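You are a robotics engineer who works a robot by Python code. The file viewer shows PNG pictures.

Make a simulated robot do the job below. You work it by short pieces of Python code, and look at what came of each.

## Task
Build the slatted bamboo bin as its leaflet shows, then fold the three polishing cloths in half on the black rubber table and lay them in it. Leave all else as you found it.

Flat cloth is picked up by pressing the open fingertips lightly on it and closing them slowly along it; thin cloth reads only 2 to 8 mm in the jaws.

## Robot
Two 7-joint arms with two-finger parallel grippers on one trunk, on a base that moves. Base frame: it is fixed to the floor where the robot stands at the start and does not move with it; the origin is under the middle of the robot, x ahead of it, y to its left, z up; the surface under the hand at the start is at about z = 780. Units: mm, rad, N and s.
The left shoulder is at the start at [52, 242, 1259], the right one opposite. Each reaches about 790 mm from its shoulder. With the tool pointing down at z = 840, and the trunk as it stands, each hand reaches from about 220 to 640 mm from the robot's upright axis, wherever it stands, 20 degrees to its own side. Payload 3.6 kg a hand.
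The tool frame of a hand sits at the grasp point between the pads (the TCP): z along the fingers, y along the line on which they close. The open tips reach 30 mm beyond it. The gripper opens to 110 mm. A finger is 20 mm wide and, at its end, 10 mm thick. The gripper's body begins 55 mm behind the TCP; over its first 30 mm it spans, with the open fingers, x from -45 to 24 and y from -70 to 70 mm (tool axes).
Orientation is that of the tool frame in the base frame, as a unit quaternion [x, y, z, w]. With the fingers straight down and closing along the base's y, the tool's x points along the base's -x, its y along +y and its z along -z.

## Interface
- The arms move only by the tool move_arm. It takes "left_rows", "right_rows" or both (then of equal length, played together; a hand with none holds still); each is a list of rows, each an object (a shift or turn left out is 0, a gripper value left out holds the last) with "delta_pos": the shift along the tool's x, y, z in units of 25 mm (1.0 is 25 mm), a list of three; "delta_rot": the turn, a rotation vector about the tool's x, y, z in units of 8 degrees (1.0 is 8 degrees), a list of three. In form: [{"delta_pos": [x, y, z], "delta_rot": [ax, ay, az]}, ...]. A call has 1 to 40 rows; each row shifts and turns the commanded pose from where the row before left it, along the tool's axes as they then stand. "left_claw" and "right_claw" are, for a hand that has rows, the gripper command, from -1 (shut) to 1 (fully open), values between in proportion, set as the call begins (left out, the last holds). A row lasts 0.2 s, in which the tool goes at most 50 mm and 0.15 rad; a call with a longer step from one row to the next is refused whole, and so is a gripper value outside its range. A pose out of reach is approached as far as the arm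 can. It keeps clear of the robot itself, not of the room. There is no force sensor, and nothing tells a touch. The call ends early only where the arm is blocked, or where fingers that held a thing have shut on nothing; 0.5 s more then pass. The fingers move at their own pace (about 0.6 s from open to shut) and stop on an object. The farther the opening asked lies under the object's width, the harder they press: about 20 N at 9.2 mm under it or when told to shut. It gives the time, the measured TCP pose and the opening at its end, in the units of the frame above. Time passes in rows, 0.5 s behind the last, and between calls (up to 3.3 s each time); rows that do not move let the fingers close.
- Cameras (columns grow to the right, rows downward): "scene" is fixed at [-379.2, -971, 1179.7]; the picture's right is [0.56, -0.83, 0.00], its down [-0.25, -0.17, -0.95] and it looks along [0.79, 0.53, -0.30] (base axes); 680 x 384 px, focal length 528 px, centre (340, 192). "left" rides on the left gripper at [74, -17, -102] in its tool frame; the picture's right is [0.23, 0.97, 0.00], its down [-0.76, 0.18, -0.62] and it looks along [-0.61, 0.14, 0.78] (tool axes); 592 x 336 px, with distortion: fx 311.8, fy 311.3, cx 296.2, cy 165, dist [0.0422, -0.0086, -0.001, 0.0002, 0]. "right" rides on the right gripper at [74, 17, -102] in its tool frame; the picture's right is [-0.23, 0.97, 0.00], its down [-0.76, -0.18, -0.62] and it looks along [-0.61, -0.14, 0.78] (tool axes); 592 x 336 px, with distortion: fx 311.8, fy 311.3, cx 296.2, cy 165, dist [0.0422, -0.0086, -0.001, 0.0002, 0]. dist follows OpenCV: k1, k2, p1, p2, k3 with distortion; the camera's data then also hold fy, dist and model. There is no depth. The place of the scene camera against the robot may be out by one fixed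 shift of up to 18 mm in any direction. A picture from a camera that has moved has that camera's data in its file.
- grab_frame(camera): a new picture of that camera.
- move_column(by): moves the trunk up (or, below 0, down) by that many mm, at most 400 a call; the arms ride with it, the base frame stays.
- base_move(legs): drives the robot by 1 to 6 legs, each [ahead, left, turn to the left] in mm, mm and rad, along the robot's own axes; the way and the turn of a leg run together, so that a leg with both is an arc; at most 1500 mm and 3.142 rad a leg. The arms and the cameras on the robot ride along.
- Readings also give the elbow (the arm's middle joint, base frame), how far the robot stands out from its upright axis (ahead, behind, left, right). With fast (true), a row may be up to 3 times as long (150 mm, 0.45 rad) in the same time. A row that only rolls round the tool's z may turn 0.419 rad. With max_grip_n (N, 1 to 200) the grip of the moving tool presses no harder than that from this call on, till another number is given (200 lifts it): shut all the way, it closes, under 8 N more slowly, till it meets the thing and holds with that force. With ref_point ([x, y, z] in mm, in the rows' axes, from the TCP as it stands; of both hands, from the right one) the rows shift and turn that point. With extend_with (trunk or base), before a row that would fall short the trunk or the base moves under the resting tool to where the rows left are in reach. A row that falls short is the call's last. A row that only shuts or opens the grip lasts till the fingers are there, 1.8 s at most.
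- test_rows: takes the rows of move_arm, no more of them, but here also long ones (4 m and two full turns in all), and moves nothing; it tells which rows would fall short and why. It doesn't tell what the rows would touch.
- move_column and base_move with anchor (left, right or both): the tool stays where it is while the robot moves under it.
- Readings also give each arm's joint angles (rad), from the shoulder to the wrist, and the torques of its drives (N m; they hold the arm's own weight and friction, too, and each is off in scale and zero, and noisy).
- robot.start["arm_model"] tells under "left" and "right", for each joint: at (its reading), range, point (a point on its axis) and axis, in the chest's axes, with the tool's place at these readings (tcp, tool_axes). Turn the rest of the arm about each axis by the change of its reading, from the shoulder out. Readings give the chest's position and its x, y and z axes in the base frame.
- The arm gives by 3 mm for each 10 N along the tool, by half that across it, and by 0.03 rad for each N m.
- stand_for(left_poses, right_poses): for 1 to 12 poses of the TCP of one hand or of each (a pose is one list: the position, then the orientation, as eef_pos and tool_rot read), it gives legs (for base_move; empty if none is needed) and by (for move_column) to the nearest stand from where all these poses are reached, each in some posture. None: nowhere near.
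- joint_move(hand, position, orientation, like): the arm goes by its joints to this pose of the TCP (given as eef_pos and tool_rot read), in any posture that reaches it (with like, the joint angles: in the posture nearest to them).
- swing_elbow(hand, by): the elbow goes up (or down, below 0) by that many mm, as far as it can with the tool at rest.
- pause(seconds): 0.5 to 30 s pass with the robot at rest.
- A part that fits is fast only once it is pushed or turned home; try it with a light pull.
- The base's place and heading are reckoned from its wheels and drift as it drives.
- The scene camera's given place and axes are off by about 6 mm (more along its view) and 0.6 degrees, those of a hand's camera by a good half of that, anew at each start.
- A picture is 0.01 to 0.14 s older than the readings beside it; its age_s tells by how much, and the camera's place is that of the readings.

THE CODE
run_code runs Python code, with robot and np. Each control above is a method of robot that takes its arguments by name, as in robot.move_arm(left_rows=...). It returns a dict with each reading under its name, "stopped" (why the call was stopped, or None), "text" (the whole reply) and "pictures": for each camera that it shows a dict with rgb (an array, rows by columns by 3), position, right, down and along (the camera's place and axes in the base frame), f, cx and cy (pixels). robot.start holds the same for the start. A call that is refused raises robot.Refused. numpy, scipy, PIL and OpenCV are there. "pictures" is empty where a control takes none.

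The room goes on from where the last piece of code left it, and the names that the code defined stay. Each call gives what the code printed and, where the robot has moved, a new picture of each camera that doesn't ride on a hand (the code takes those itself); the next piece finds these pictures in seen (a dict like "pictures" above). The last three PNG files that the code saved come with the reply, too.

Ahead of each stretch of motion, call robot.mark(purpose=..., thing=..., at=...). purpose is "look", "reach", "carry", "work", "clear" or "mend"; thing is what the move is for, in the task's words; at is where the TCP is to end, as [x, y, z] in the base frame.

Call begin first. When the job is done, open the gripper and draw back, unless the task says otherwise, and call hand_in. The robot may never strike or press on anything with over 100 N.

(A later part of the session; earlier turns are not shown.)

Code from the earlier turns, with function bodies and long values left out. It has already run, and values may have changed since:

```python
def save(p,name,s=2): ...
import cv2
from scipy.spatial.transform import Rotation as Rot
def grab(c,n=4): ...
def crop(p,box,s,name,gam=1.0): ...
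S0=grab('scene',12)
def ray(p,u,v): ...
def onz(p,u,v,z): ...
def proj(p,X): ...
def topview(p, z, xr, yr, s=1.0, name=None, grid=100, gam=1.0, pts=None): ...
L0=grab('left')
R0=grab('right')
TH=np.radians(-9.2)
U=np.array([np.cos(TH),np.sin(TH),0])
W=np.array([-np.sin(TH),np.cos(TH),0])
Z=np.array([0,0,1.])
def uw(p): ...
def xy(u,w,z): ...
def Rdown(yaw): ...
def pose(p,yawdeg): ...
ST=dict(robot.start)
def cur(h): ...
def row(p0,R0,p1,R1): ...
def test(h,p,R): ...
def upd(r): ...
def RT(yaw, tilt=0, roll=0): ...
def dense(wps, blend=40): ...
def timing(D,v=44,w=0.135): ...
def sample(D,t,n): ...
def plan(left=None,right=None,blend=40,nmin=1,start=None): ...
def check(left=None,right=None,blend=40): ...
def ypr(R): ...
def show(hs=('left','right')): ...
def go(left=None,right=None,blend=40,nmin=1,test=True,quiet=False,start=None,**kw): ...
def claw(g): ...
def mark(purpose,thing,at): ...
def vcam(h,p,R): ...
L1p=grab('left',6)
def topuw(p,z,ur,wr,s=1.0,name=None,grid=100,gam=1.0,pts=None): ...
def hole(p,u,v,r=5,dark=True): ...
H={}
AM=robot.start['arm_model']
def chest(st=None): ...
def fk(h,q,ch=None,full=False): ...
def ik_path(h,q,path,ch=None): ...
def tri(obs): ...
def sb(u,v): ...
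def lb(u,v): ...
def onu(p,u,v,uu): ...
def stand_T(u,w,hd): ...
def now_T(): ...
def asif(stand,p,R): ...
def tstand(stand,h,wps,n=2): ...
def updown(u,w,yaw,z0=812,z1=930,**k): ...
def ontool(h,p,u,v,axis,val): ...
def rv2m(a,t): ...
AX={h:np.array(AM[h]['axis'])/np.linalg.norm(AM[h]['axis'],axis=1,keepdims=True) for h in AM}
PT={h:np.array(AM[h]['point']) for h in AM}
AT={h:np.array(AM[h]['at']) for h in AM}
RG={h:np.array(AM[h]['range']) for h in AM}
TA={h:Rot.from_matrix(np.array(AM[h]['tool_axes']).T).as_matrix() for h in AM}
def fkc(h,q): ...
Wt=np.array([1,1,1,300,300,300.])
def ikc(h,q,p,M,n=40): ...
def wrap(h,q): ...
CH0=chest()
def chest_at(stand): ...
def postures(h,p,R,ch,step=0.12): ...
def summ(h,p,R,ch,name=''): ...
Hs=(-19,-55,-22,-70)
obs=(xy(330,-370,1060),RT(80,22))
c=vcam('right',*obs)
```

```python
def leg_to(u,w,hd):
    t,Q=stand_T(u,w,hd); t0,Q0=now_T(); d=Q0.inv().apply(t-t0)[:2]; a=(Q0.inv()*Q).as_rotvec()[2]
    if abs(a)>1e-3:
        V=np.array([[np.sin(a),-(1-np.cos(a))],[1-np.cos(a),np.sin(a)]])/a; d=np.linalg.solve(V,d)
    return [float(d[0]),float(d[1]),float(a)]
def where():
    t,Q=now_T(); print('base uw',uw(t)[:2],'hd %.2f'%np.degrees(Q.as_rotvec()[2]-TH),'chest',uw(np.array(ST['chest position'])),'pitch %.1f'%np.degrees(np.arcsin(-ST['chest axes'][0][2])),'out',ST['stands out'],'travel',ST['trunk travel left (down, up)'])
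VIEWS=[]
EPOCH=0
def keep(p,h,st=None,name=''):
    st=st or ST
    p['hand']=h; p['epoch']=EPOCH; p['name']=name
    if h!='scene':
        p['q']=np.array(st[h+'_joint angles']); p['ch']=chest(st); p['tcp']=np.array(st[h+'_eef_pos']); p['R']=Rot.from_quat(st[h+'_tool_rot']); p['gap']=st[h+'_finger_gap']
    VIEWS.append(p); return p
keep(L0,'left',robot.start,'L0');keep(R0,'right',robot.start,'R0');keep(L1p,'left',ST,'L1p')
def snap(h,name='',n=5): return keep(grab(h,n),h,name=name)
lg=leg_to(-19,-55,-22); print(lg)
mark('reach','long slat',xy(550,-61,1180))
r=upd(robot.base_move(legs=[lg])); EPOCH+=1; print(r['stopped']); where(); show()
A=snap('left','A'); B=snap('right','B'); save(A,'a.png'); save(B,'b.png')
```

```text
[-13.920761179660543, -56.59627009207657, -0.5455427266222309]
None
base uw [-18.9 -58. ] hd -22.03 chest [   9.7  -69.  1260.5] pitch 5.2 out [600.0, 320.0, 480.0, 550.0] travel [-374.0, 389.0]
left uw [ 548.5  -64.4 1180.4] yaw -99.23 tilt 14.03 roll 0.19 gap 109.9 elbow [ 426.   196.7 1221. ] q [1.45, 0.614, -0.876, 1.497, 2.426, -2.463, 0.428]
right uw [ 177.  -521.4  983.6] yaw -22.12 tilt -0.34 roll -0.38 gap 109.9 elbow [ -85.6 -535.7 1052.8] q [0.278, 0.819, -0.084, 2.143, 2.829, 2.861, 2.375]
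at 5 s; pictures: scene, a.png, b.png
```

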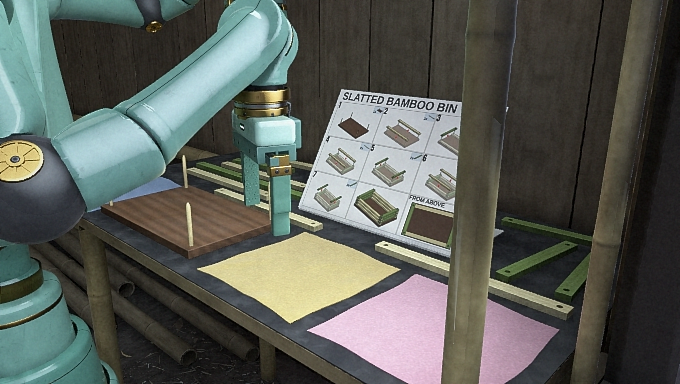

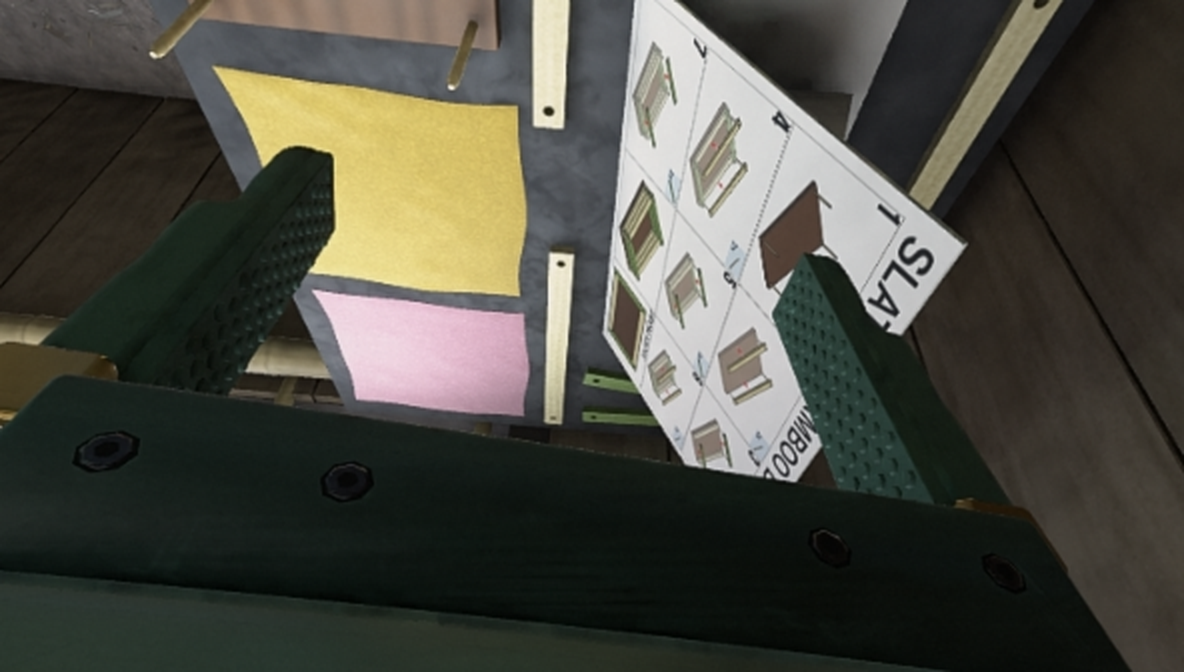

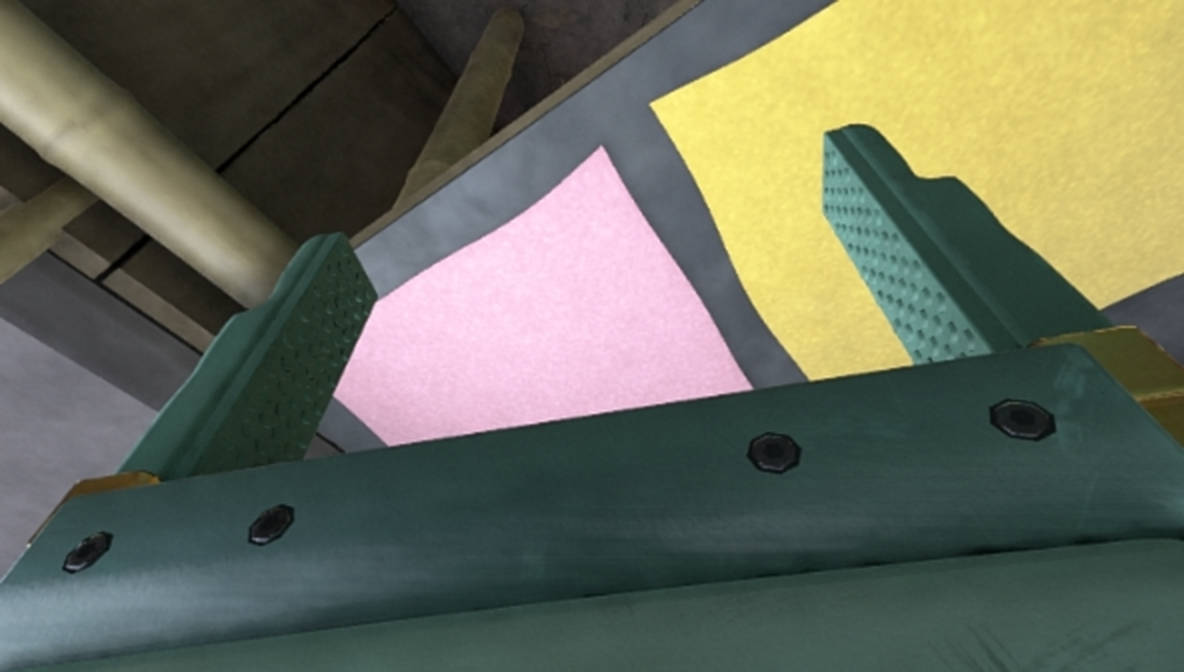

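```python
def h2(p,u,v): return (p,u/2-.5,v/2-.5)
for p,u,v in[(A,0,80),(A,195,97),(B,400,8),(B,462,68),(B,505,28)]: print('floor',uw(onz(*h2(p,u,v),0)))
for p,u,v in[(B,700,0),(B,356,247),(B,336,398),(B,388,445),(A,345,405),(A,560,428),(A,660,428),(B,601,146),(B,650,104),(A,215,68),(A,518,107),(A,520,295),(A,314,291),(A,524,314),(A,524,415),(A,356,399)]: print('table',(u,v),uw(onz(*h2(p,u,v),780)))
def onw(p,u,v,ww):
    o,d=ray(p,u,v); return o+d*(ww-o@W)/(d@W)
for ww in(-800,-850,-900):
    print(ww,'railA',[uw(onw(*h2(A,u,v),ww)).round() for u,v in[(0,313),(0,345),(300,337),(300,378)]])
    print(ww,'railB',[uw(onw(*h2(B,u,v),ww)).round() for u,v in[(22,0),(0,120),(300,243),(240,305)]])
    print(ww,'post',[uw(onw(S0,u/3,v/3,ww)).round() for u,v in[(1410,0),(1550,0),(1325,1150),(1437,1150),(1893,0),(1985,0),(1715,1150),(1795,1150)]])
S1=snap('scene','S1',8)
crop(S1,(215,0,335,245),6,'a.png'); crop(B,(0,0,300,240),5,'b.png',0.6); crop(A,(0,120,360,240),5,'c.png',0.6)
```

```text
floor [-819.2 -856.5    0. ]
floor [-388.4 -848.2    0. ]
floor [ 119.1 -841.5    0. ]
floor [ 239.  -823.2    0. ]
floor [ 233.8 -726.1    0. ]
table (700, 0) [ 189.8 -471.5  780. ]
table (356, 247) [ 187.2 -689.6  780. ]
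table (336, 398) [ 259.6 -790.6  780. ]
table (388, 445) [ 312.9 -797.3  780. ]
table (345, 405) [ 186.5 -827.3  780. ]
table (560, 428) [ 520.  -845.8  780. ]
table (660, 428) [ 675.4 -819.4  780. ]
table (601, 146) [ 218.3 -544.   780. ]
table (650, 104) [ 215.  -512.8  780. ]
table (215, 68) [ 219.8 -272.9  780. ]
table (518, 107) [ 472.8 -281.3  780. ]
table (520, 295) [ 466.4 -530.3  780. ]
table (314, 291) [ 217.9 -555.8  780. ]
table (524, 314) [ 470.2 -565.5  780. ]
table (524, 415) [ 463.7 -813.9  780. ]
table (356, 399) [ 208.3 -806.2  780. ]
-800 railA [array([-366., -800.,  680.]), array([-330., -800.,  738.]), array([  91., -800.,  678.]), array([ 118., -800.,  755.])]
-800 railB [array([ -11., -800.,  663.]), array([  37., -800.,  752.]), array([ 187., -800.,  666.]), array([ 180., -800.,  755.])]
-800 post [array([ 162., -800., 1200.]), array([ 241., -800., 1203.]), array([ 159., -800.,  856.]), array([ 237., -800.,  812.]), array([ 570., -800., 1214.]), array([ 723., -800., 1219.]), array([ 570., -800.,  627.]), array([ 738., -800.,  534.])]
-850 railA [array([-421., -850.,  645.]), array([-383., -850.,  707.]), array([  64., -850.,  643.]), array([  92., -850.,  724.])]
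-850 railB [array([ -31., -850.,  597.]), array([  25., -850.,  700.]), array([ 198., -850.,  600.]), array([ 190., -850.,  704.])]
-850 post [array([  75., -850., 1195.]), array([ 136., -850., 1197.]), array([  72., -850.,  930.]), array([ 133., -850.,  896.]), array([ 390., -850., 1206.]), array([ 508., -850., 1210.]), array([ 390., -850.,  753.]), array([ 519., -850.,  681.])]
-900 railA [array([-476., -900.,  610.]), array([-435., -900.,  676.]), array([  37., -900.,  608.]), array([  66., -900.,  694.])]
-900 railB [array([ -50., -900.,  532.]), array([  13., -900.,  648.]), array([ 209., -900.,  535.]), array([ 200., -900.,  652.])]
-900 post [array([ -12., -900., 1191.]), array([  31., -900., 1192.]), array([ -14., -900., 1004.]), array([  29., -900.,  980.]), array([ 210., -900., 1198.]), array([ 293., -900., 1201.]), array([ 210., -900.,  879.]), array([ 301., -900.,  829.])]
at 5 s; pictures: a.png, b.png, c.png
```

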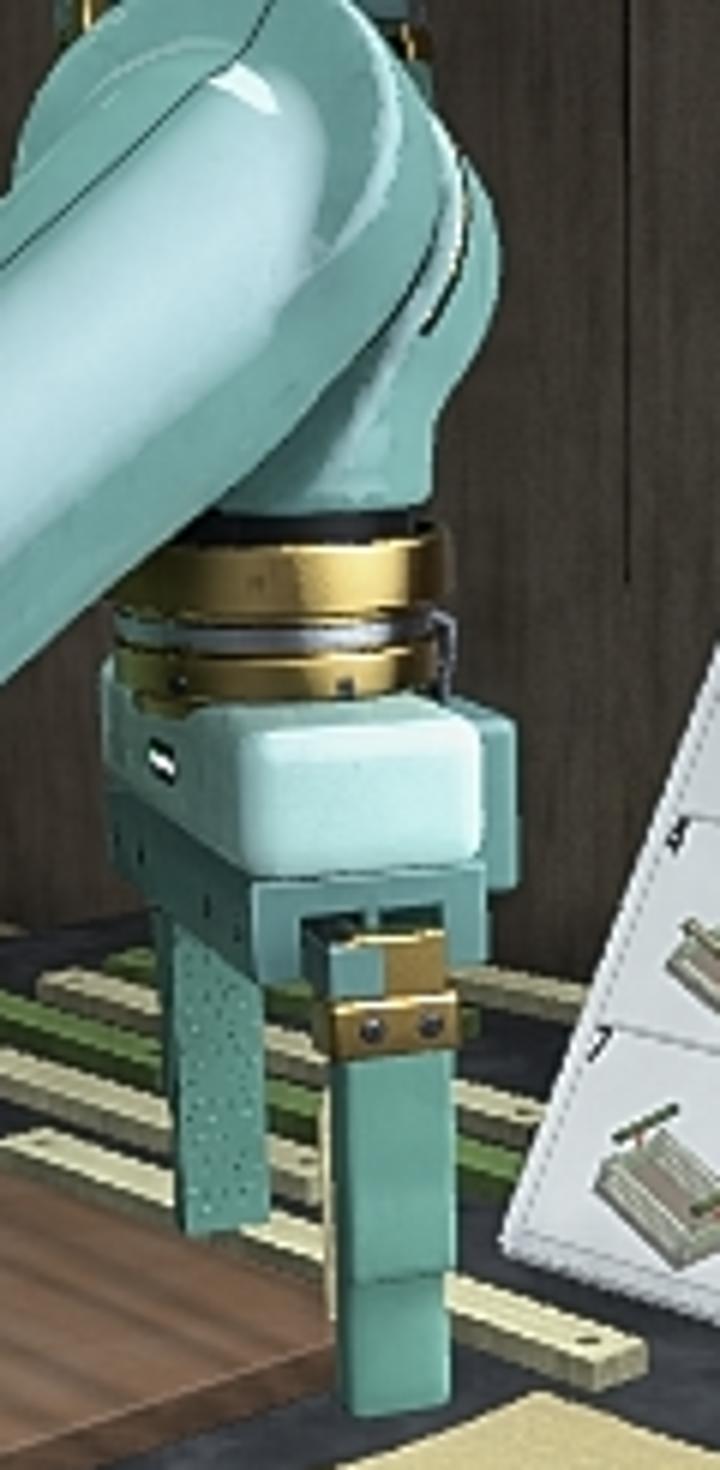

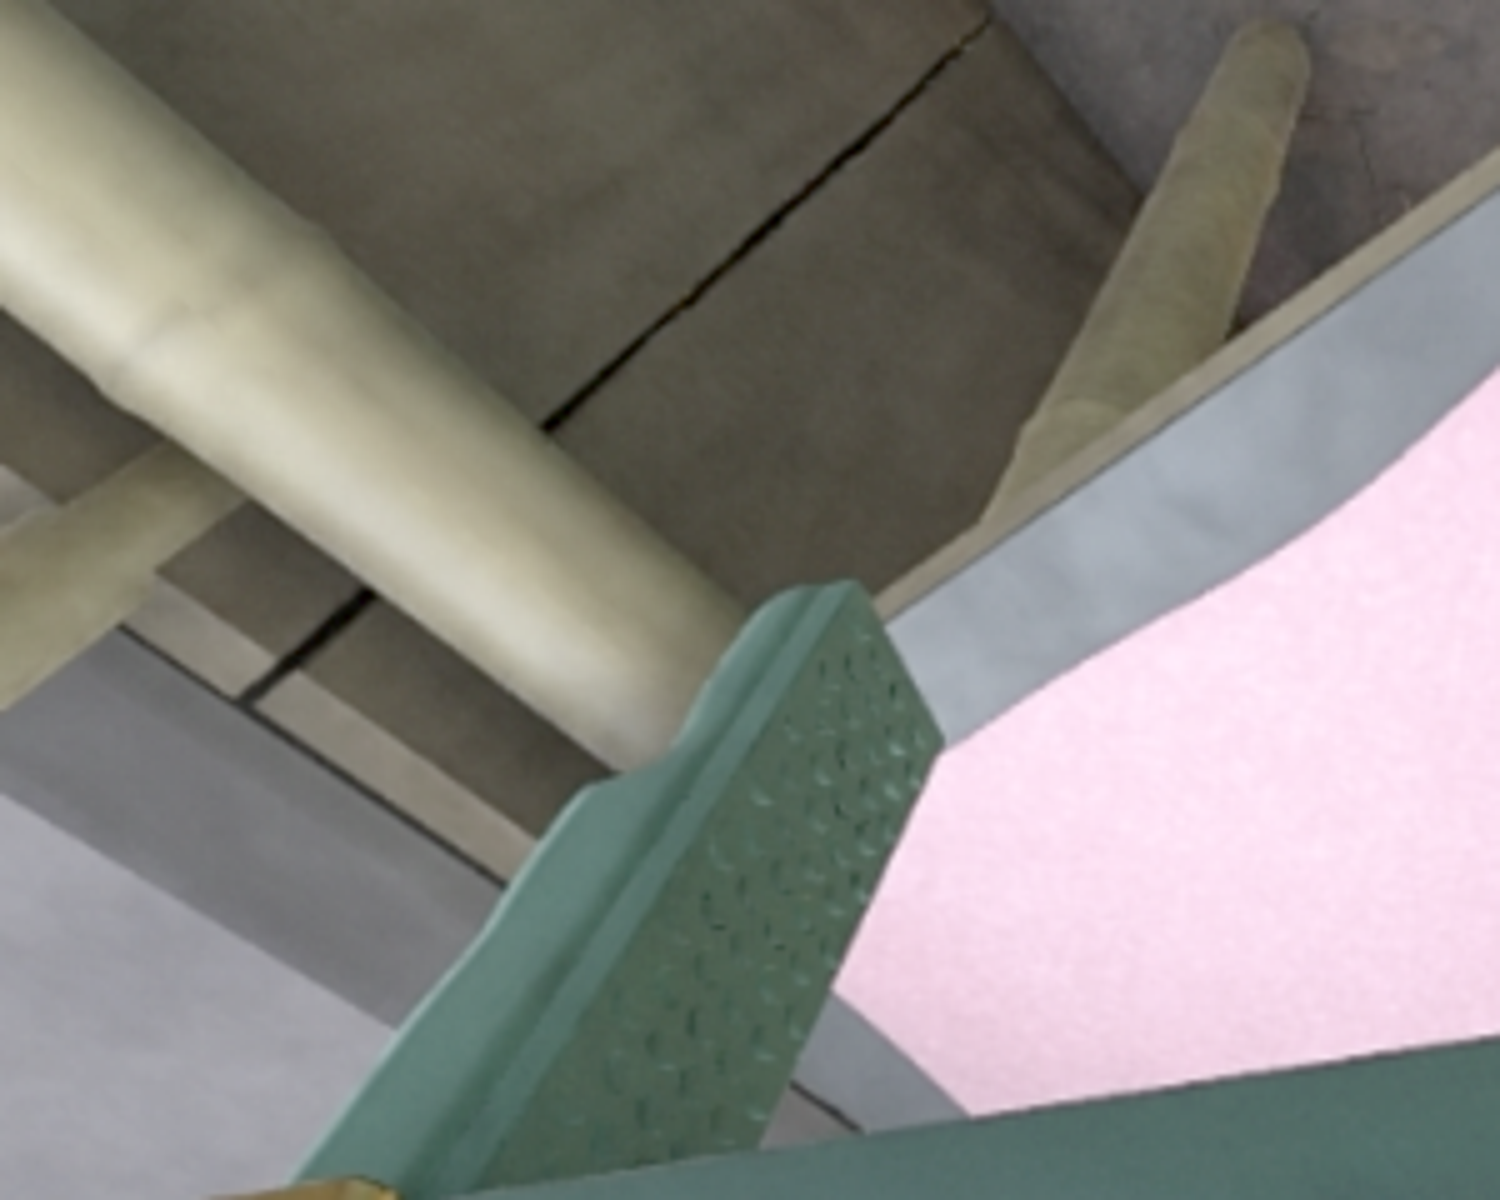

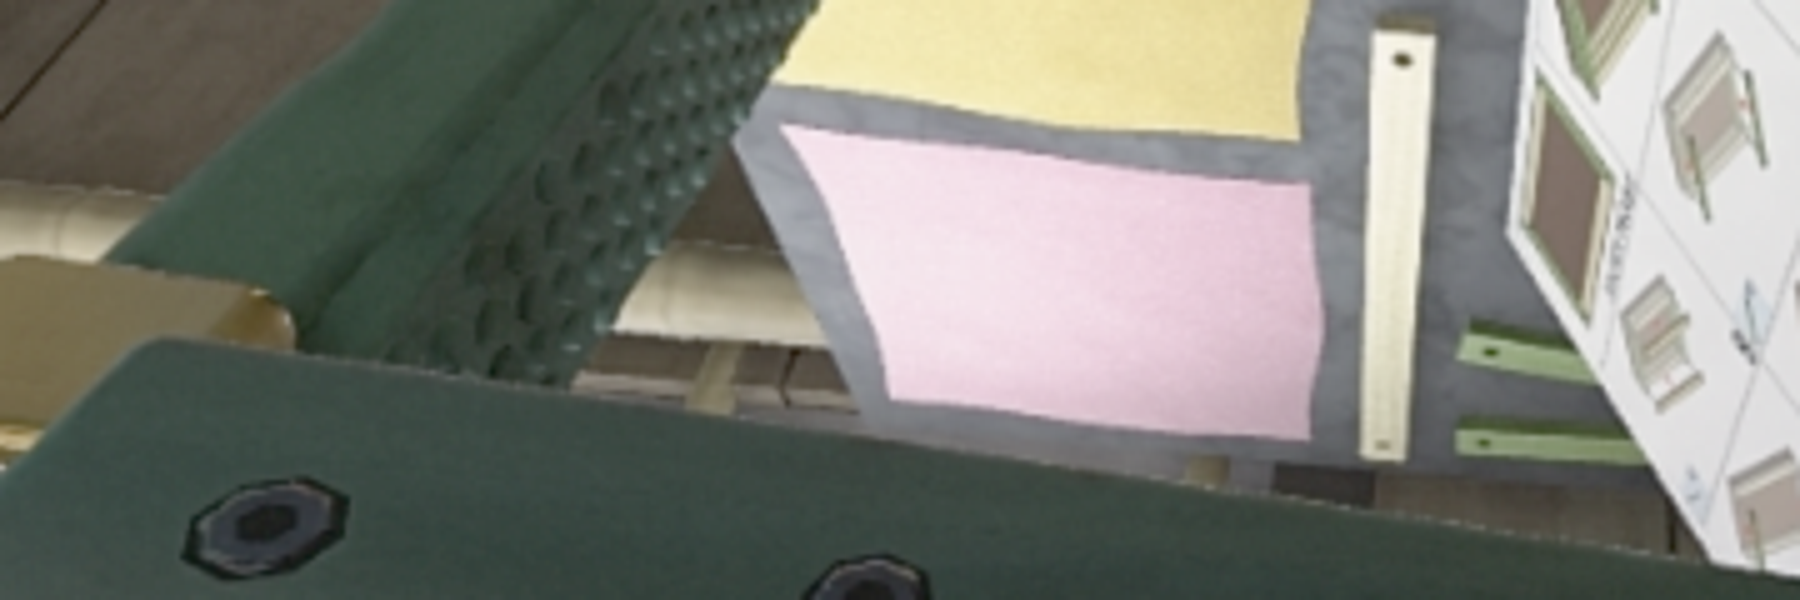

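```python
for obs in[(xy(345,-370,1060),RT(90,25)),(xy(335,-370,1060),RT(92,28)),(xy(330,-365,1050),RT(95,28))]:
    c=vcam('right',*obs)
    print([proj(c,xy(*q))[0].round() for q in[(253,-204,881),(446,-203,881),(253,-204,900),(446,-203,900),(253,-204,796),(446,-203,796),(253,128,881),(446,128,881)]])
    summ('right',*obs,chest(),'obs')
q0=np.array(ST['right_joint angles']); q1=np.array([1.3,0.8,-1.1,1.9,2.4,-2.0,-0.3])
for t in np.linspace(0,1,9):
    P,R,J,pts=fk('right',q0+(q1-q0)*t,full=True); print(uw(P),uw(pts[3]))
```

```text
[array([394.,  65.]), array([227., 102.]), array([399.,  78.]), array([227., 115.]), array([378.,  12.]), array([227.,  50.]), array([383., 181.]), array([290., 196.])]
obs right J6 1 elbow z 1088..1388 best [1.29, 0.73, -1.14, 1.72, -2.05, 1.89, 1.52] mg 0.79 [  84. -565. 1180.]
obs right J6 -1 elbow z 1073..1378 best [1.18, 0.69, -0.98, 1.72, 2.3, -2.03, -0.33] mg 0.56 [  86. -555. 1155.]
[array([378.,  58.]), array([210.,  92.]), array([382.,  71.]), array([210., 106.]), array([363.,   2.]), array([210.,  37.]), array([366., 170.]), array([275., 185.])]
obs right J6 1 elbow z 1082..1388 best [1.2, 0.74, -1.03, 1.73, -2.08, 1.96, 1.44] mg 0.78 [  76. -564. 1163.]
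obs right J6 -1 elbow z 1072..1368 best [1.19, 0.73, -1.02, 1.73, 2.34, -1.97, -0.42] mg 0.52 [  76. -563. 1160.]
[array([367.,  67.]), array([194.,  95.]), array([371.,  81.]), array([194., 110.]), array([353.,  10.]), array([196.,  38.]), array([352., 177.]), array([260., 190.])]
obs right J6 1 elbow z 1075..1389 best [1.19, 0.73, -1.05, 1.74, -2.07, 1.95, 1.4] mg 0.77 [  76. -563. 1160.]
obs right J6 -1 elbow z 1066..1371 best [1.15, 0.71, -0.99, 1.74, 2.34, -2.01, -0.44] mg 0.53 [  77. -558. 1150.]
[ 176.9 -521.8  984.1] [ -85.5 -535.6 1053.2]
[ 257.2 -599.1 1023.9] [ -60.2 -542.7 1060.4]
[ 344.4 -621.8 1115.5] [ -35.9 -549.4 1070.9]
[ 409.5 -572.6 1219.9] [ -13.2 -555.5 1084.4]
[ 433.  -467.9 1290.2] [   7.7 -561.1 1100.7]
[ 414.1 -352.5 1295. ] [  26.4 -566.  1119.5]
[ 369.6 -278.9 1235.7] [  42.8 -570.1 1140.6]
[ 325.  -282.4 1148.2] [  56.5 -573.4 1163.5]
[ 301.6 -361.8 1085.1] [  67.4 -575.9 1188. ]
at 5 s; pictures: none, as the robot has not moved
```

```python
OBS=(xy(335,-370,1060),RT(92,28))
mark('look','pegs of the bin',OBS[0])
r=upd(robot.joint_move(hand='right',position=list(map(float,OBS[0])),orientation=list(map(float,OBS[1].as_quat())),like=[1.19,0.73,-1.02,1.73,2.34,-1.97,-0.42]))
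print(r['stopped']); show(); where()
C=snap('right','C',8); save(C,'a.png',3)
S2=snap('scene','S2',12)
```

```text
None
left uw [ 548.7  -64.2 1180.3] yaw -99.23 tilt 14.03 roll 0.19 gap 109.9 elbow [ 426.   196.7 1221. ] q [1.45, 0.614, -0.876, 1.497, 2.426, -2.463, 0.428]
right uw [ 335.3 -369.5 1060.1] yaw 91.73 tilt 28.12 roll -0.11 gap 109.9 elbow [  76.1 -564.1 1164.1] q [1.21, 0.74, -1.042, 1.733, 2.344, -1.946, -0.428]
base uw [-18.8 -57.9] hd -22.03 chest [   9.9  -68.8 1260.5] pitch 5.2 out [600.0, 320.0, 480.0, 510.0] travel [-374.0, 389.0]
at 11 s; pictures: scene, a.png
```

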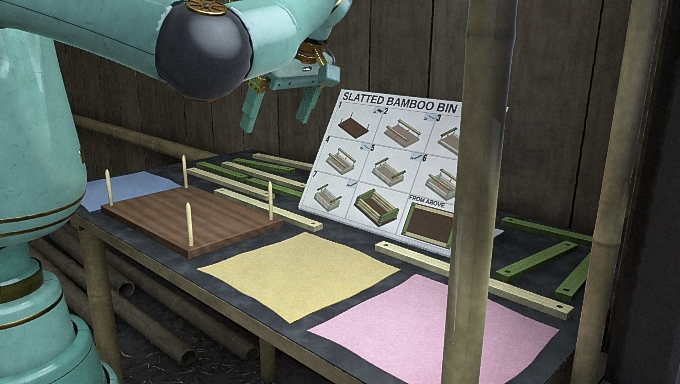

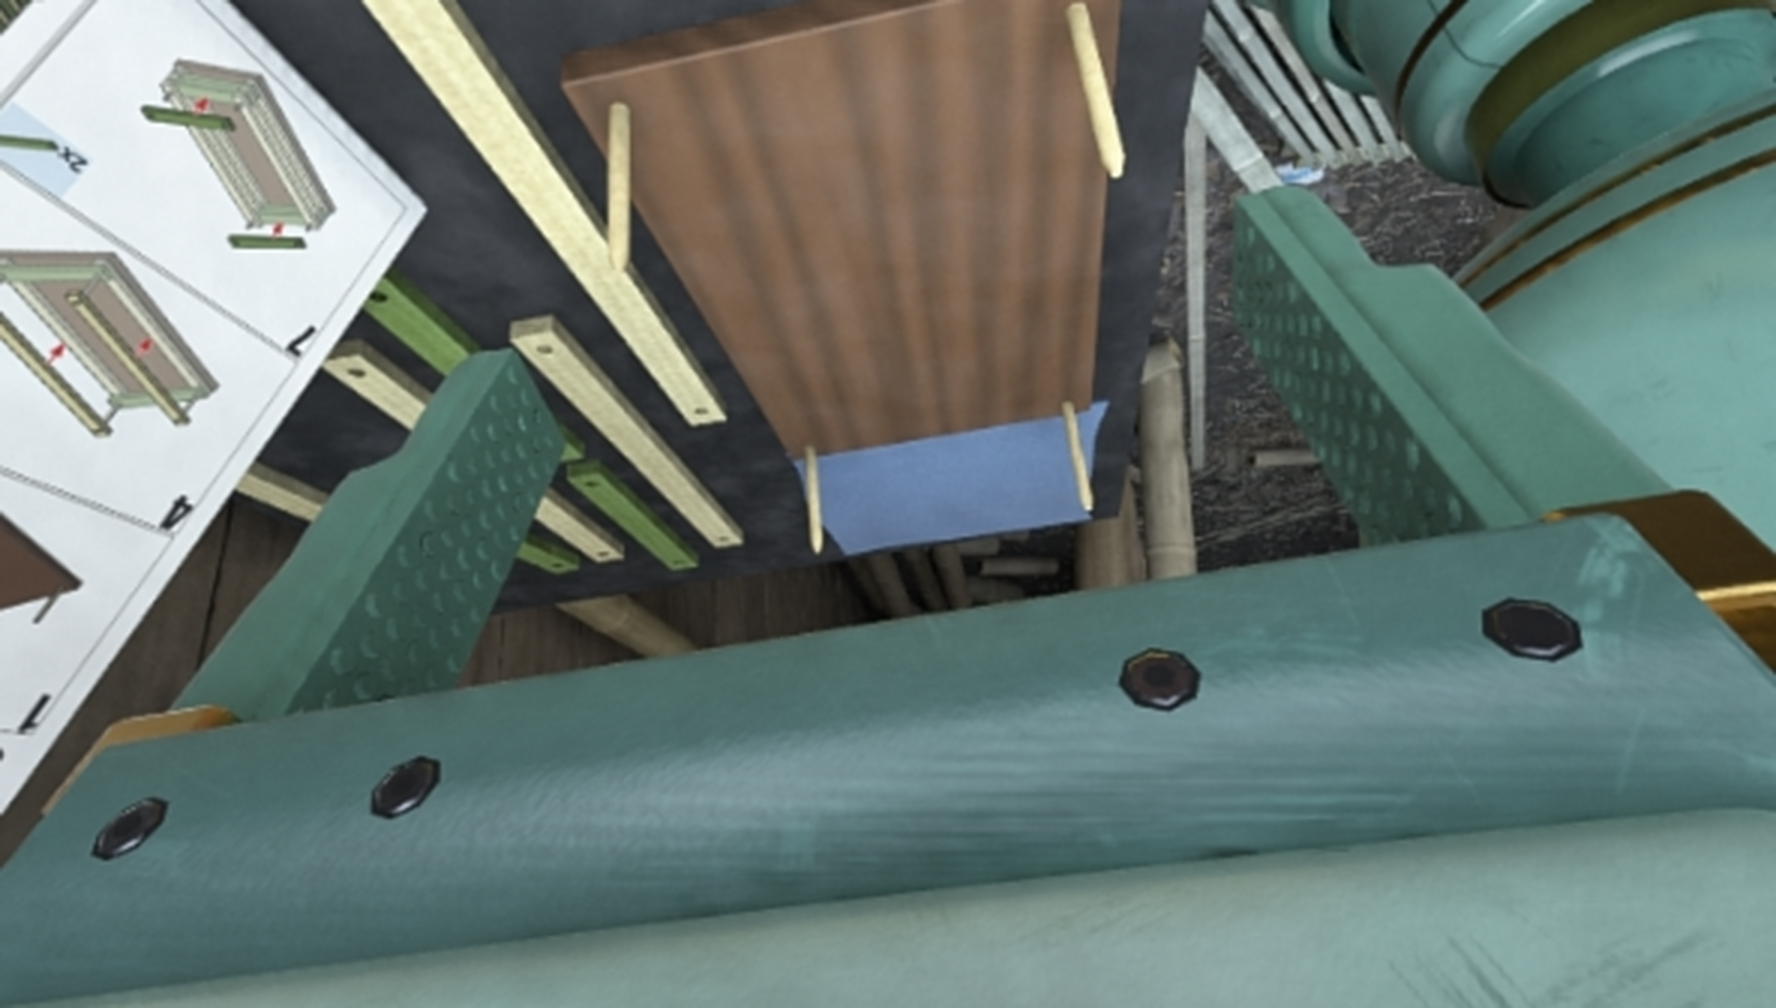

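```python
wp=(xy(503,-100,985),RT(-90.5))
mark('reach','long slat',xy(503,-103,812))
r=go(left=[wp])
D=snap('left','D',8); save(D,'a.png',3)
```

```text
rows 7 t 13.3
left uw [503.5 -99.9 985. ] yaw -90.46 tilt 0.24 roll -0.10 gap 109.9 elbow [ 396.1  163.4 1114.9] q [1.082, 0.468, -0.988, 1.58, 1.892, -2.313, 0.543]
   err [0.5 0.1 0. ] [-0.25, -0.06, 0.04]
at 13 s; pictures: scene, a.png
```

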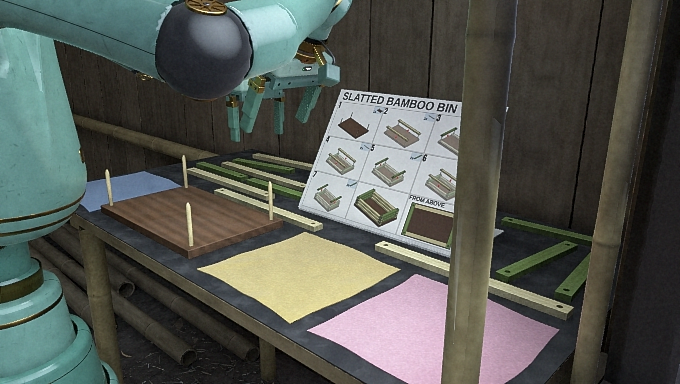

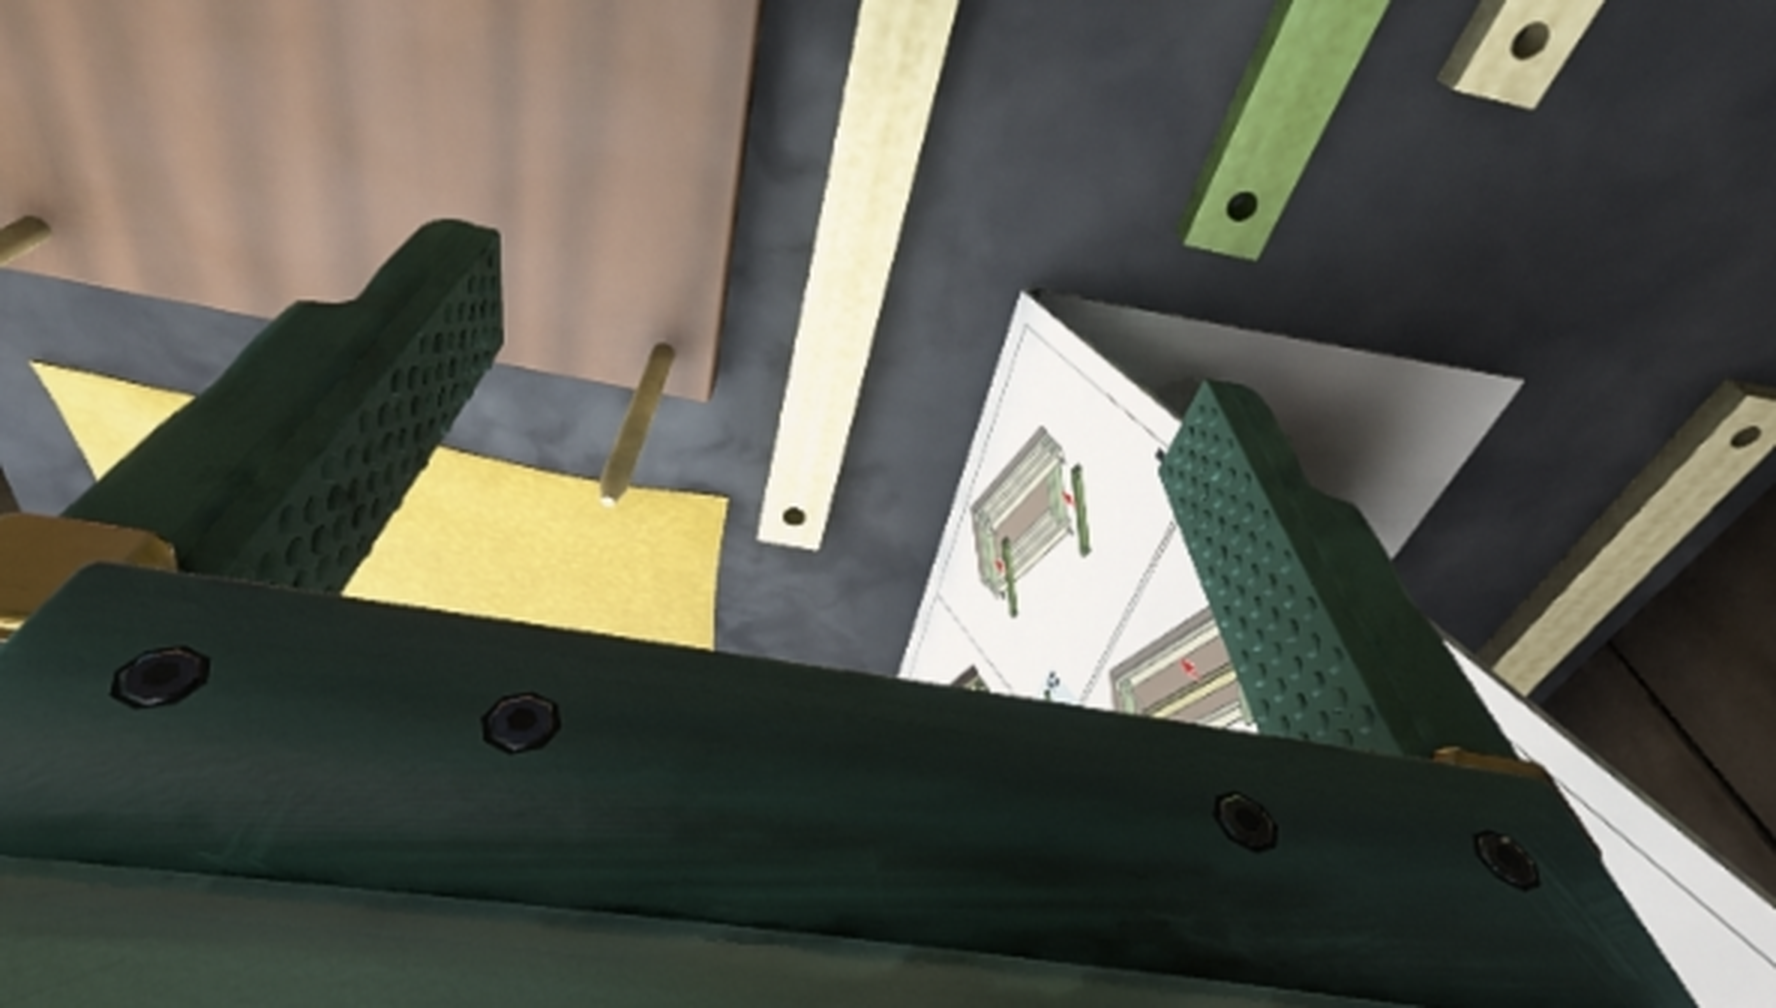

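```python
from scipy.ndimage import map_coordinates
MT=np.array([U,W,Z])   # base -> table axes
def rod(v): return cv2.Rodrigues(np.asarray(v,float))[0]
def Rz(a): c,s=np.cos(a),np.sin(a); return np.array([[c,-s,0],[s,c,0],[0,0,1.]])
keep(S0,'scene',name='S0')
VN={v['name']:v for v in VIEWS}
# told mount, averaged (mirrored for the right)
ms=[];ma=[]
for v in VIEWS:
    if v['hand']=='scene': continue
    m=v['R'].inv().apply(v['position']-v['tcp']); a=v['R'].inv().apply(np.array([v['right'],v['down'],v['along']]))
    if v['hand']=='right': m=m*[1,-1,1]; a=a*[1,-1,1]; a[0]*=-1
    ms.append(m);ma.append(a)
m=np.mean(ms,0);a=Rot.from_matrix(np.mean(ma,0)).as_matrix(); print(m.round(2).tolist(),np.std(ms,0))
a2=a*[1,-1,1];a2[0]*=-1
CAM={'left':(m,a),'right':(m*[1,-1,1],a2)}
PAR={};PRI={}
def addp(n,val,sig):
    PAR[n]=np.array(val,float).ravel(); PRI[n]=(PAR[n].copy(),np.array(sig,float)*np.ones(len(PAR[n])))
d2r=np.pi/180
addp('scene',np.zeros(6),[10,10,10,.7*d2r,.7*d2r,.7*d2r])
for h in('left','right'):
    addp('mount'+h,np.zeros(6),[3,3,3,.5*d2r,.5*d2r,.5*d2r]); addp('arm'+h,np.zeros(10),[.004]*7+[1.5]*3); addp('bias'+h,[0],.3)
addp('biasscene',[0],.3)
addp('ep0',np.zeros(3),[.3,.3,.02*d2r]); addp('ep1',np.zeros(3),[8,8,1*d2r])
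DN=['zt','ts','ws','LL','LS','HL','HS','rh','tb','BL','BS','rp','hp','fx']
addp('dims',[780,13,28,364,225,332,193,4.8,16,368,229,4.2,85,8],[3,3,3,6,6,5,5,1,3,6,6,1,4,2])
def dims(P=None): return dict(zip(DN,(P or PAR)['dims']))
# slat pose: u,w,angle of its length from +w (ccw)
SL=dict(L1=(503,-104,-.5),L2=(565,127,0),L3=(678,116,0),L4=(829,136,5.4),L5=(516,-618,0),L6=(843,-319,.5),G1=(622,237,0),G2=(620,-14,0),G3=(745,198,10.3))
for n,(u,w,a) in SL.items(): addp(n,[u,w,a*d2r],[15,15,3*d2r])
addp('bin',[350,-38,0],[15,15,3*d2r])
def prep(v):
    if 'M0' in v: return
    M=Rot.from_matrix(np.array([v['right'],v['down'],v['along']])).as_matrix()
    v['M0']=M@MT.T; v['p0']=MT@v['position']; v['img']=v['rgb'].astype(np.float32)
    if v['hand']!='scene':
        h=v['hand']; v['Rt']=v['M0'].T@CAM[h][1]; v['pt']=v['p0']-v['Rt']@CAM[h][0]
        J=fk(h,v['q'],v['ch'],True)[2]; v['J']=np.vstack([MT@J[:3],MT@J[3:]]); v['cM']=MT@v['ch'][1].as_matrix(); v['cp']=MT@v['ch'][0]
        addp('v'+v['name'],np.zeros(6),[.5]*3+[.08*d2r]*3)
def truetool(h,pt,Rt,J,cM,cp,ep,P,res=None):
    a=P['arm'+h]; d=J@a[:7]
    if res is not None: d=d+res
    p=pt+d[:3]+cM@a[7:]; R=rod(d[3:])@Rt; e=P['ep%d'%ep]; Q=Rz(e[2])
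    return Q@(p-cp)+cp+[e[0],e[1],0],Q@R
def toolof(v,P=None):
    P=P or PAR; return truetool(v['hand'],v['pt'],v['Rt'],v['J'],v['cM'],v['cp'],v['epoch'],P,P['v'+v['name']])
def mountof(h,P): m=P['mount'+h]; return CAM[h][0]+m[:3],CAM[h][1]@rod(m[3:]).T
def camof(v,P=None):
    P=P or PAR
    if v['hand']=='scene': s=P['scene']; return v['p0']+s[:3],v['M0']@rod(s[3:]).T
    p,R=toolof(v,P); mp,mM=mountof(v['hand'],P); return p+R@mp,mM@R.T
def pix(v,cam,X):
    c=(X-cam[0])@cam[1].T; z=np.maximum(c[:,2],1e-3); x=c[:,0]/z;y=c[:,1]/z
    if 'dist' in v:
        k1,k2,p1,p2,k3=v['dist']; r2=np.minimum(x*x+y*y,2.5); f=1+k1*r2+k2*r2*r2
        x,y=x*f+2*p1*x*y+p2*(r2+2*x*x), y*f+p1*(r2+2*y*y)+2*p2*x*y
    return np.stack([x*v['f']+v['cx']-.5,y*v.get('fy',v['f'])+v['cy']-.5],1)
def objpose(n,P):
    # origin at the middle of the underside; local y along the length, local z up
    D=dims(P); a=P[n]
    if len(a)==3: return np.array([a[0],a[1],D['zt']]),Rz(a[2])
    return a[:3],Rz(a[5])@rod([a[3],a[4],0])
def basis(n,D):
    # local point = coef @ basis
    if n.startswith('bin'): return np.array([[D['BS']/2,0,0],[0,D['BL']/2,0],[0,0,D['tb']],[D['HS']/2,0,0],[0,D['HL']/2,0],[0,0,D['hp']],[D['rp'],0,0],[0,D['rp'],0],[0,0,1]])
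    L,Hh=(D['LL'],D['HL']) if n[0]=='L' else (D['LS'],D['HS'])
    return np.array([[D['ws']/2,0,0],[0,L/2,0],[0,0,D['ts']],[0,0,0],[0,Hh/2,0],[0,0,0],[D['rh'],0,0],[0,D['rh'],0],[0,0,1]])
def world(n,co,P):
    t,R=objpose(n,P); return np.atleast_2d(co)@basis(n,dims(P))@R.T+t
def co(sx=0,sy=0,sz=0,hx=0,hy=0,hz=0,rx=0,ry=0,z=0): return np.array([sx,sy,sz,hx,hy,hz,rx,ry,z],float)
PTS={}   # view name -> list of (obj,coef,pixel,sigma)
EDG={}   # view name -> {obj:(coefs,pixels,normals,sign,sigma)}
def resid(v,P):
    cam=camof(v,P); out=[]
    for n,c,px,sg in PTS.get(v['name'],[]):
        if n=='tool':
            D=dims(P); X=np.array([[c[0]*D['fx'],c[1],30.]]); out.append((pix(v,mountof(v['hand'],P),X)[0]-px)/sg)
        else: out.append((pix(v,cam,world(n,c,P))[0]-px)/sg)
    for n,(c,px,nr,sn,sg) in EDG.get(v['name'],{}).items():
        out.append((((pix(v,cam,world(n,c,P))-px)*nr).sum(1)+sn*P['bias'+v['hand']][0])/sg)
    return np.concatenate(out) if out else np.zeros(0)
def deps(v):
    h=v['hand']; d=['dims','bias'+h]+(['scene'] if h=='scene' else ['mount'+h,'arm'+h,'ep%d'%v['epoch'],'v'+v['name']])
    return d+sorted({o[0] for o in PTS.get(v['name'],[]) if o[0]!='tool'}|set(EDG.get(v['name'],{})))
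def solve(views,free=None,iters=4,cau=1.5):
    global COV,IDX
    names=sorted({n for v in views for n in deps(v)})
    if free is not None: names=[n for n in names if n in free]
    IDX={};k=0
    for n in names: IDX[n]=slice(k,k+len(PAR[n])); k+=len(PAR[n])
    sg=np.concatenate([PRI[n][1] for n in names]); mu=np.concatenate([PRI[n][0] for n in names])
    for it in range(iters):
        x=np.concatenate([PAR[n] for n in names]); Hh=np.eye(k); g=(x-mu)/sg
        for v in views:
            r0=resid(v,PAR)
            if not len(r0): continue
            cols=[];J=[]
            for n in deps(v):
                if n not in IDX: continue
                for i in range(len(PAR[n])):
                    P=dict(PAR); P[n]=PAR[n].copy(); P[n][i]+=PRI[n][1][i]*1e-3
                    J.append((resid(v,P)-r0)/1e-3); cols.append(IDX[n].start+i)
            if not cols: continue
            J=np.array(J); w=1/(1+(r0/cau)**2) if cau else np.ones(len(r0))
            Hh[np.ix_(cols,cols)]+=(J*w)@J.T; g[cols]+=(J*w)@r0
        x=x-np.linalg.solve(Hh,g)*sg
        for n in names: PAR[n]=x[IDX[n]].copy()
    COV=np.linalg.inv(Hh)*np.outer(sg,sg)
def sd(n): return np.sqrt(np.diag(COV)[IDX[n]])
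def pt(vn,n,c,u,v,s=1,o=(0,0),sg=.7): PTS.setdefault(vn,[]).append((n,c,np.array([o[0]+u/s-.5,o[1]+v/s-.5]),sg))
hl,hr=co(sz=1,hy=1),co(sz=1,hy=-1)
def tip(a,b): return co(sz=1,hx=a,hy=b,hz=1,z=-1)
for v in VIEWS: prep(v)
for k,(a,b) in H.items(): pt('L1p',k[:2],hl if k[2]=='l' else hr,a+.5,b+.5)
pt('L1p','bin',tip(-1,-1),76,320,3);pt('L1p','bin',tip(1,1),628,66,3)
pt('L0','L2',hl,175,177,2); pt('R0','L1',hr,651,227,2); pt('R0','bin',co(1,-1,1),763,151,2)
pt('A','L1',hr,548,111,2);pt('A','L5',hl,560,264,2);pt('A','L5',hr,553,417,2);pt('A','L6',hl,1041,2,2);pt('A','bin',tip(1,-1),452,86,2);pt('A','bin',tip(-1,-1),155,54,2);pt('A','bin',co(1,-1,1),496,49,2)
for n,c,u,v in[('bin',tip(1,-1),619,266),('bin',tip(-1,-1),1116,174),('bin',tip(1,1),817,550),('bin',tip(-1,1),1087,507),('bin',co(1,-1,1),563,85),('L1',hl,702,411),('L2',hr,545,349),('L2',hl,725,539),('G1',hr,591,484),('G1',hl,682,564),('G2',hr,378,297),('L3',hr,356,373),('L3',hl,603,554),('G3',hl,558,568)]: pt('C',n,c,u,v,3)
for n,c,u,v in[('L1',hr,794,516),('G2',hr,1242,206),('L3',hr,1530,41),('L6',hl,1745,436),('bin',tip(1,-1),609,500),('bin',co(1,-1,1),709,401)]: pt('D',n,c,u,v,3)
for n,c,u,v in[('bin',tip(-1,-1),768,434),('bin',tip(1,1),742,152),('bin',tip(1,-1),1261,311),('bin',tip(-1,1),282,236),('L1',hr,1520,560),('L1',hl,972,365),('L2',hr,1240,380),('G1',hr,1082,271),('G3',hr,1366,231),('L3',hr,1454,332),('bin',co(-1,-1,1),773,727),('bin',co(1,-1,1),1336,541),('bin',co(-1,1,1),248,455)]: pt('S2',n,c,u,v,6,(60,130))
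pt('S2','L5',hl,155,330,6,(360,190));pt('S2','L5',hr,1198,698,6,(360,190))
for sx,sy,u,v in[(1,-55,499,231),(-1,-55,504,342),(1,55,1204,381),(-1,55,1158,471)]: pt('D','tool',(sx,sy),u,v,3)
for sx,sy,u,v in[(1,-55,516,349),(-1,-55,566,442),(1,55,1236,198),(-1,55,1236,317)]: pt('C','tool',(sx,sy),u,v,3)
ACT=[VN[n] for n in['L0','R0','L1p','A','C','D','S2']]
solve(ACT,iters=3,cau=None); solve(ACT,iters=3)
np.set_printoptions(precision=2,suppress=True,linewidth=200)
def report():
    print({k:round(float(x),2) for k,x in dims().items()})
    for n in['scene','mountleft','mountright']: print(n,PAR[n][:3],PAR[n][3:]/d2r)
    for h in('left','right'): print('arm',h,PAR['arm'+h][:7]*1000,PAR['arm'+h][7:],'bias',PAR['bias'+h])
    for n in PAR:
        if len(PAR[n])==3 and n in IDX: print(n,PAR[n]/[1,1,d2r],end='; ')
    print()
report()
for v in ACT: print(v['name'],resid(v,PAR).round(1))
```

```text
[73.84, -17.23, -101.92] [0.2 0.2 0.4]
{'zt': 778.89, 'ts': 11.5, 'ws': 28.0, 'LL': 364.0, 'LS': 225.0, 'HL': 331.23, 'HS': 190.99, 'rh': 4.8, 'tb': 16.39, 'BL': 364.94, 'BS': 224.23, 'rp': 4.2, 'hp': 84.52, 'fx': 9.31}
scene [-0.05  5.43  5.53] [-0.35 -0.2   0.08]
mountleft [1.64 4.12 1.32] [-0.05  0.16 -0.12]
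mountright [-4.84  1.48  2.09] [ 0.18 -0.03 -0.45]
arm left [-2.43  0.23 -2.36  0.35  1.08  0.18 -0.38] [-0.53  0.14  0.13] bias [0.]
arm right [ 0.76  2.63 -0.47 -2.29  0.42  0.63  0.27] [ 0.19 -0.72 -0.01] bias [0.]
ep0 [-0.01 -0.03 -0.  ]; ep1 [-1.46  2.27  0.24]; L1 [ 505.35 -100.11   -0.42]; L2 [567.89 131.19  -0.15]; L3 [679.7  120.47  -0.07]; L4 [830.69 141.1    5.41]; L5 [ 517.88 -612.81   -0.48]; L6 [ 843.66 -313.93    0.42]; G1 [623.95 240.91   0.08]; G2 [622.31 -10.37   0.07]; G3 [746.68 202.21  10.41]; bin [352.45 -30.85  -0.05]; 
L0 [-0.2 -0.2]
R0 [ 0.9 -0.5 -0.3  0.3]
L1p [-0.4  0.2 -0.2  0.2  0.2 -0.1 -0.1  0.2  0.1 -0.1  0.1 -0.2  0.3 -0.3  0.2  0.  -0.1 -0.1  0.1 -0.2 -0.   0.  -0.   0.  -0.3  0.  -0.4 -0.5 -0.2  0.9  0.4  0.7]
A [ 0.4  0.3  0.5 -0.3 -0.2  0.7 -0.1 -0.6 -0.4 -0.  -0.  -0.3  0.7 -0.2]
C [-0.   1.5  0.3 -1.4  0.3  0.4  0.3  0.6 -0.1 -0.9 -0.1  0.1 -0.1  0.5 -0.4  0.3  0.3  0.3 -0.1 -0.7 -0.2 -0.2 -0.  -0.   0.1  0.3 -0.3 -0.8 -0.  -0.1  0.7  0.6  0.   0.4 -0.7 -0.7]
D [ 0.1  0.6 -0.  -0.2 -0.2  0.1  0.1  0.6  0.2 -0.3 -0.4 -0.8  0.6  0.1 -0.3  0.2  0.1  0.  -0.3 -0.2]
S2 [ 0.3  0.9 -0.   0.3 -0.3  0.   0.1  0.6 -0.  -0.1  0.1 -0.5 -0.4  0.4  0.6  0.4 -0.   0.2  0.3 -0.2 -0.1 -0.6 -0.2 -0.5 -0.3 -0.6 -0.1 -0.2  0.2  0. ]
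at 13 s; pictures: none, as the robot has not moved
```

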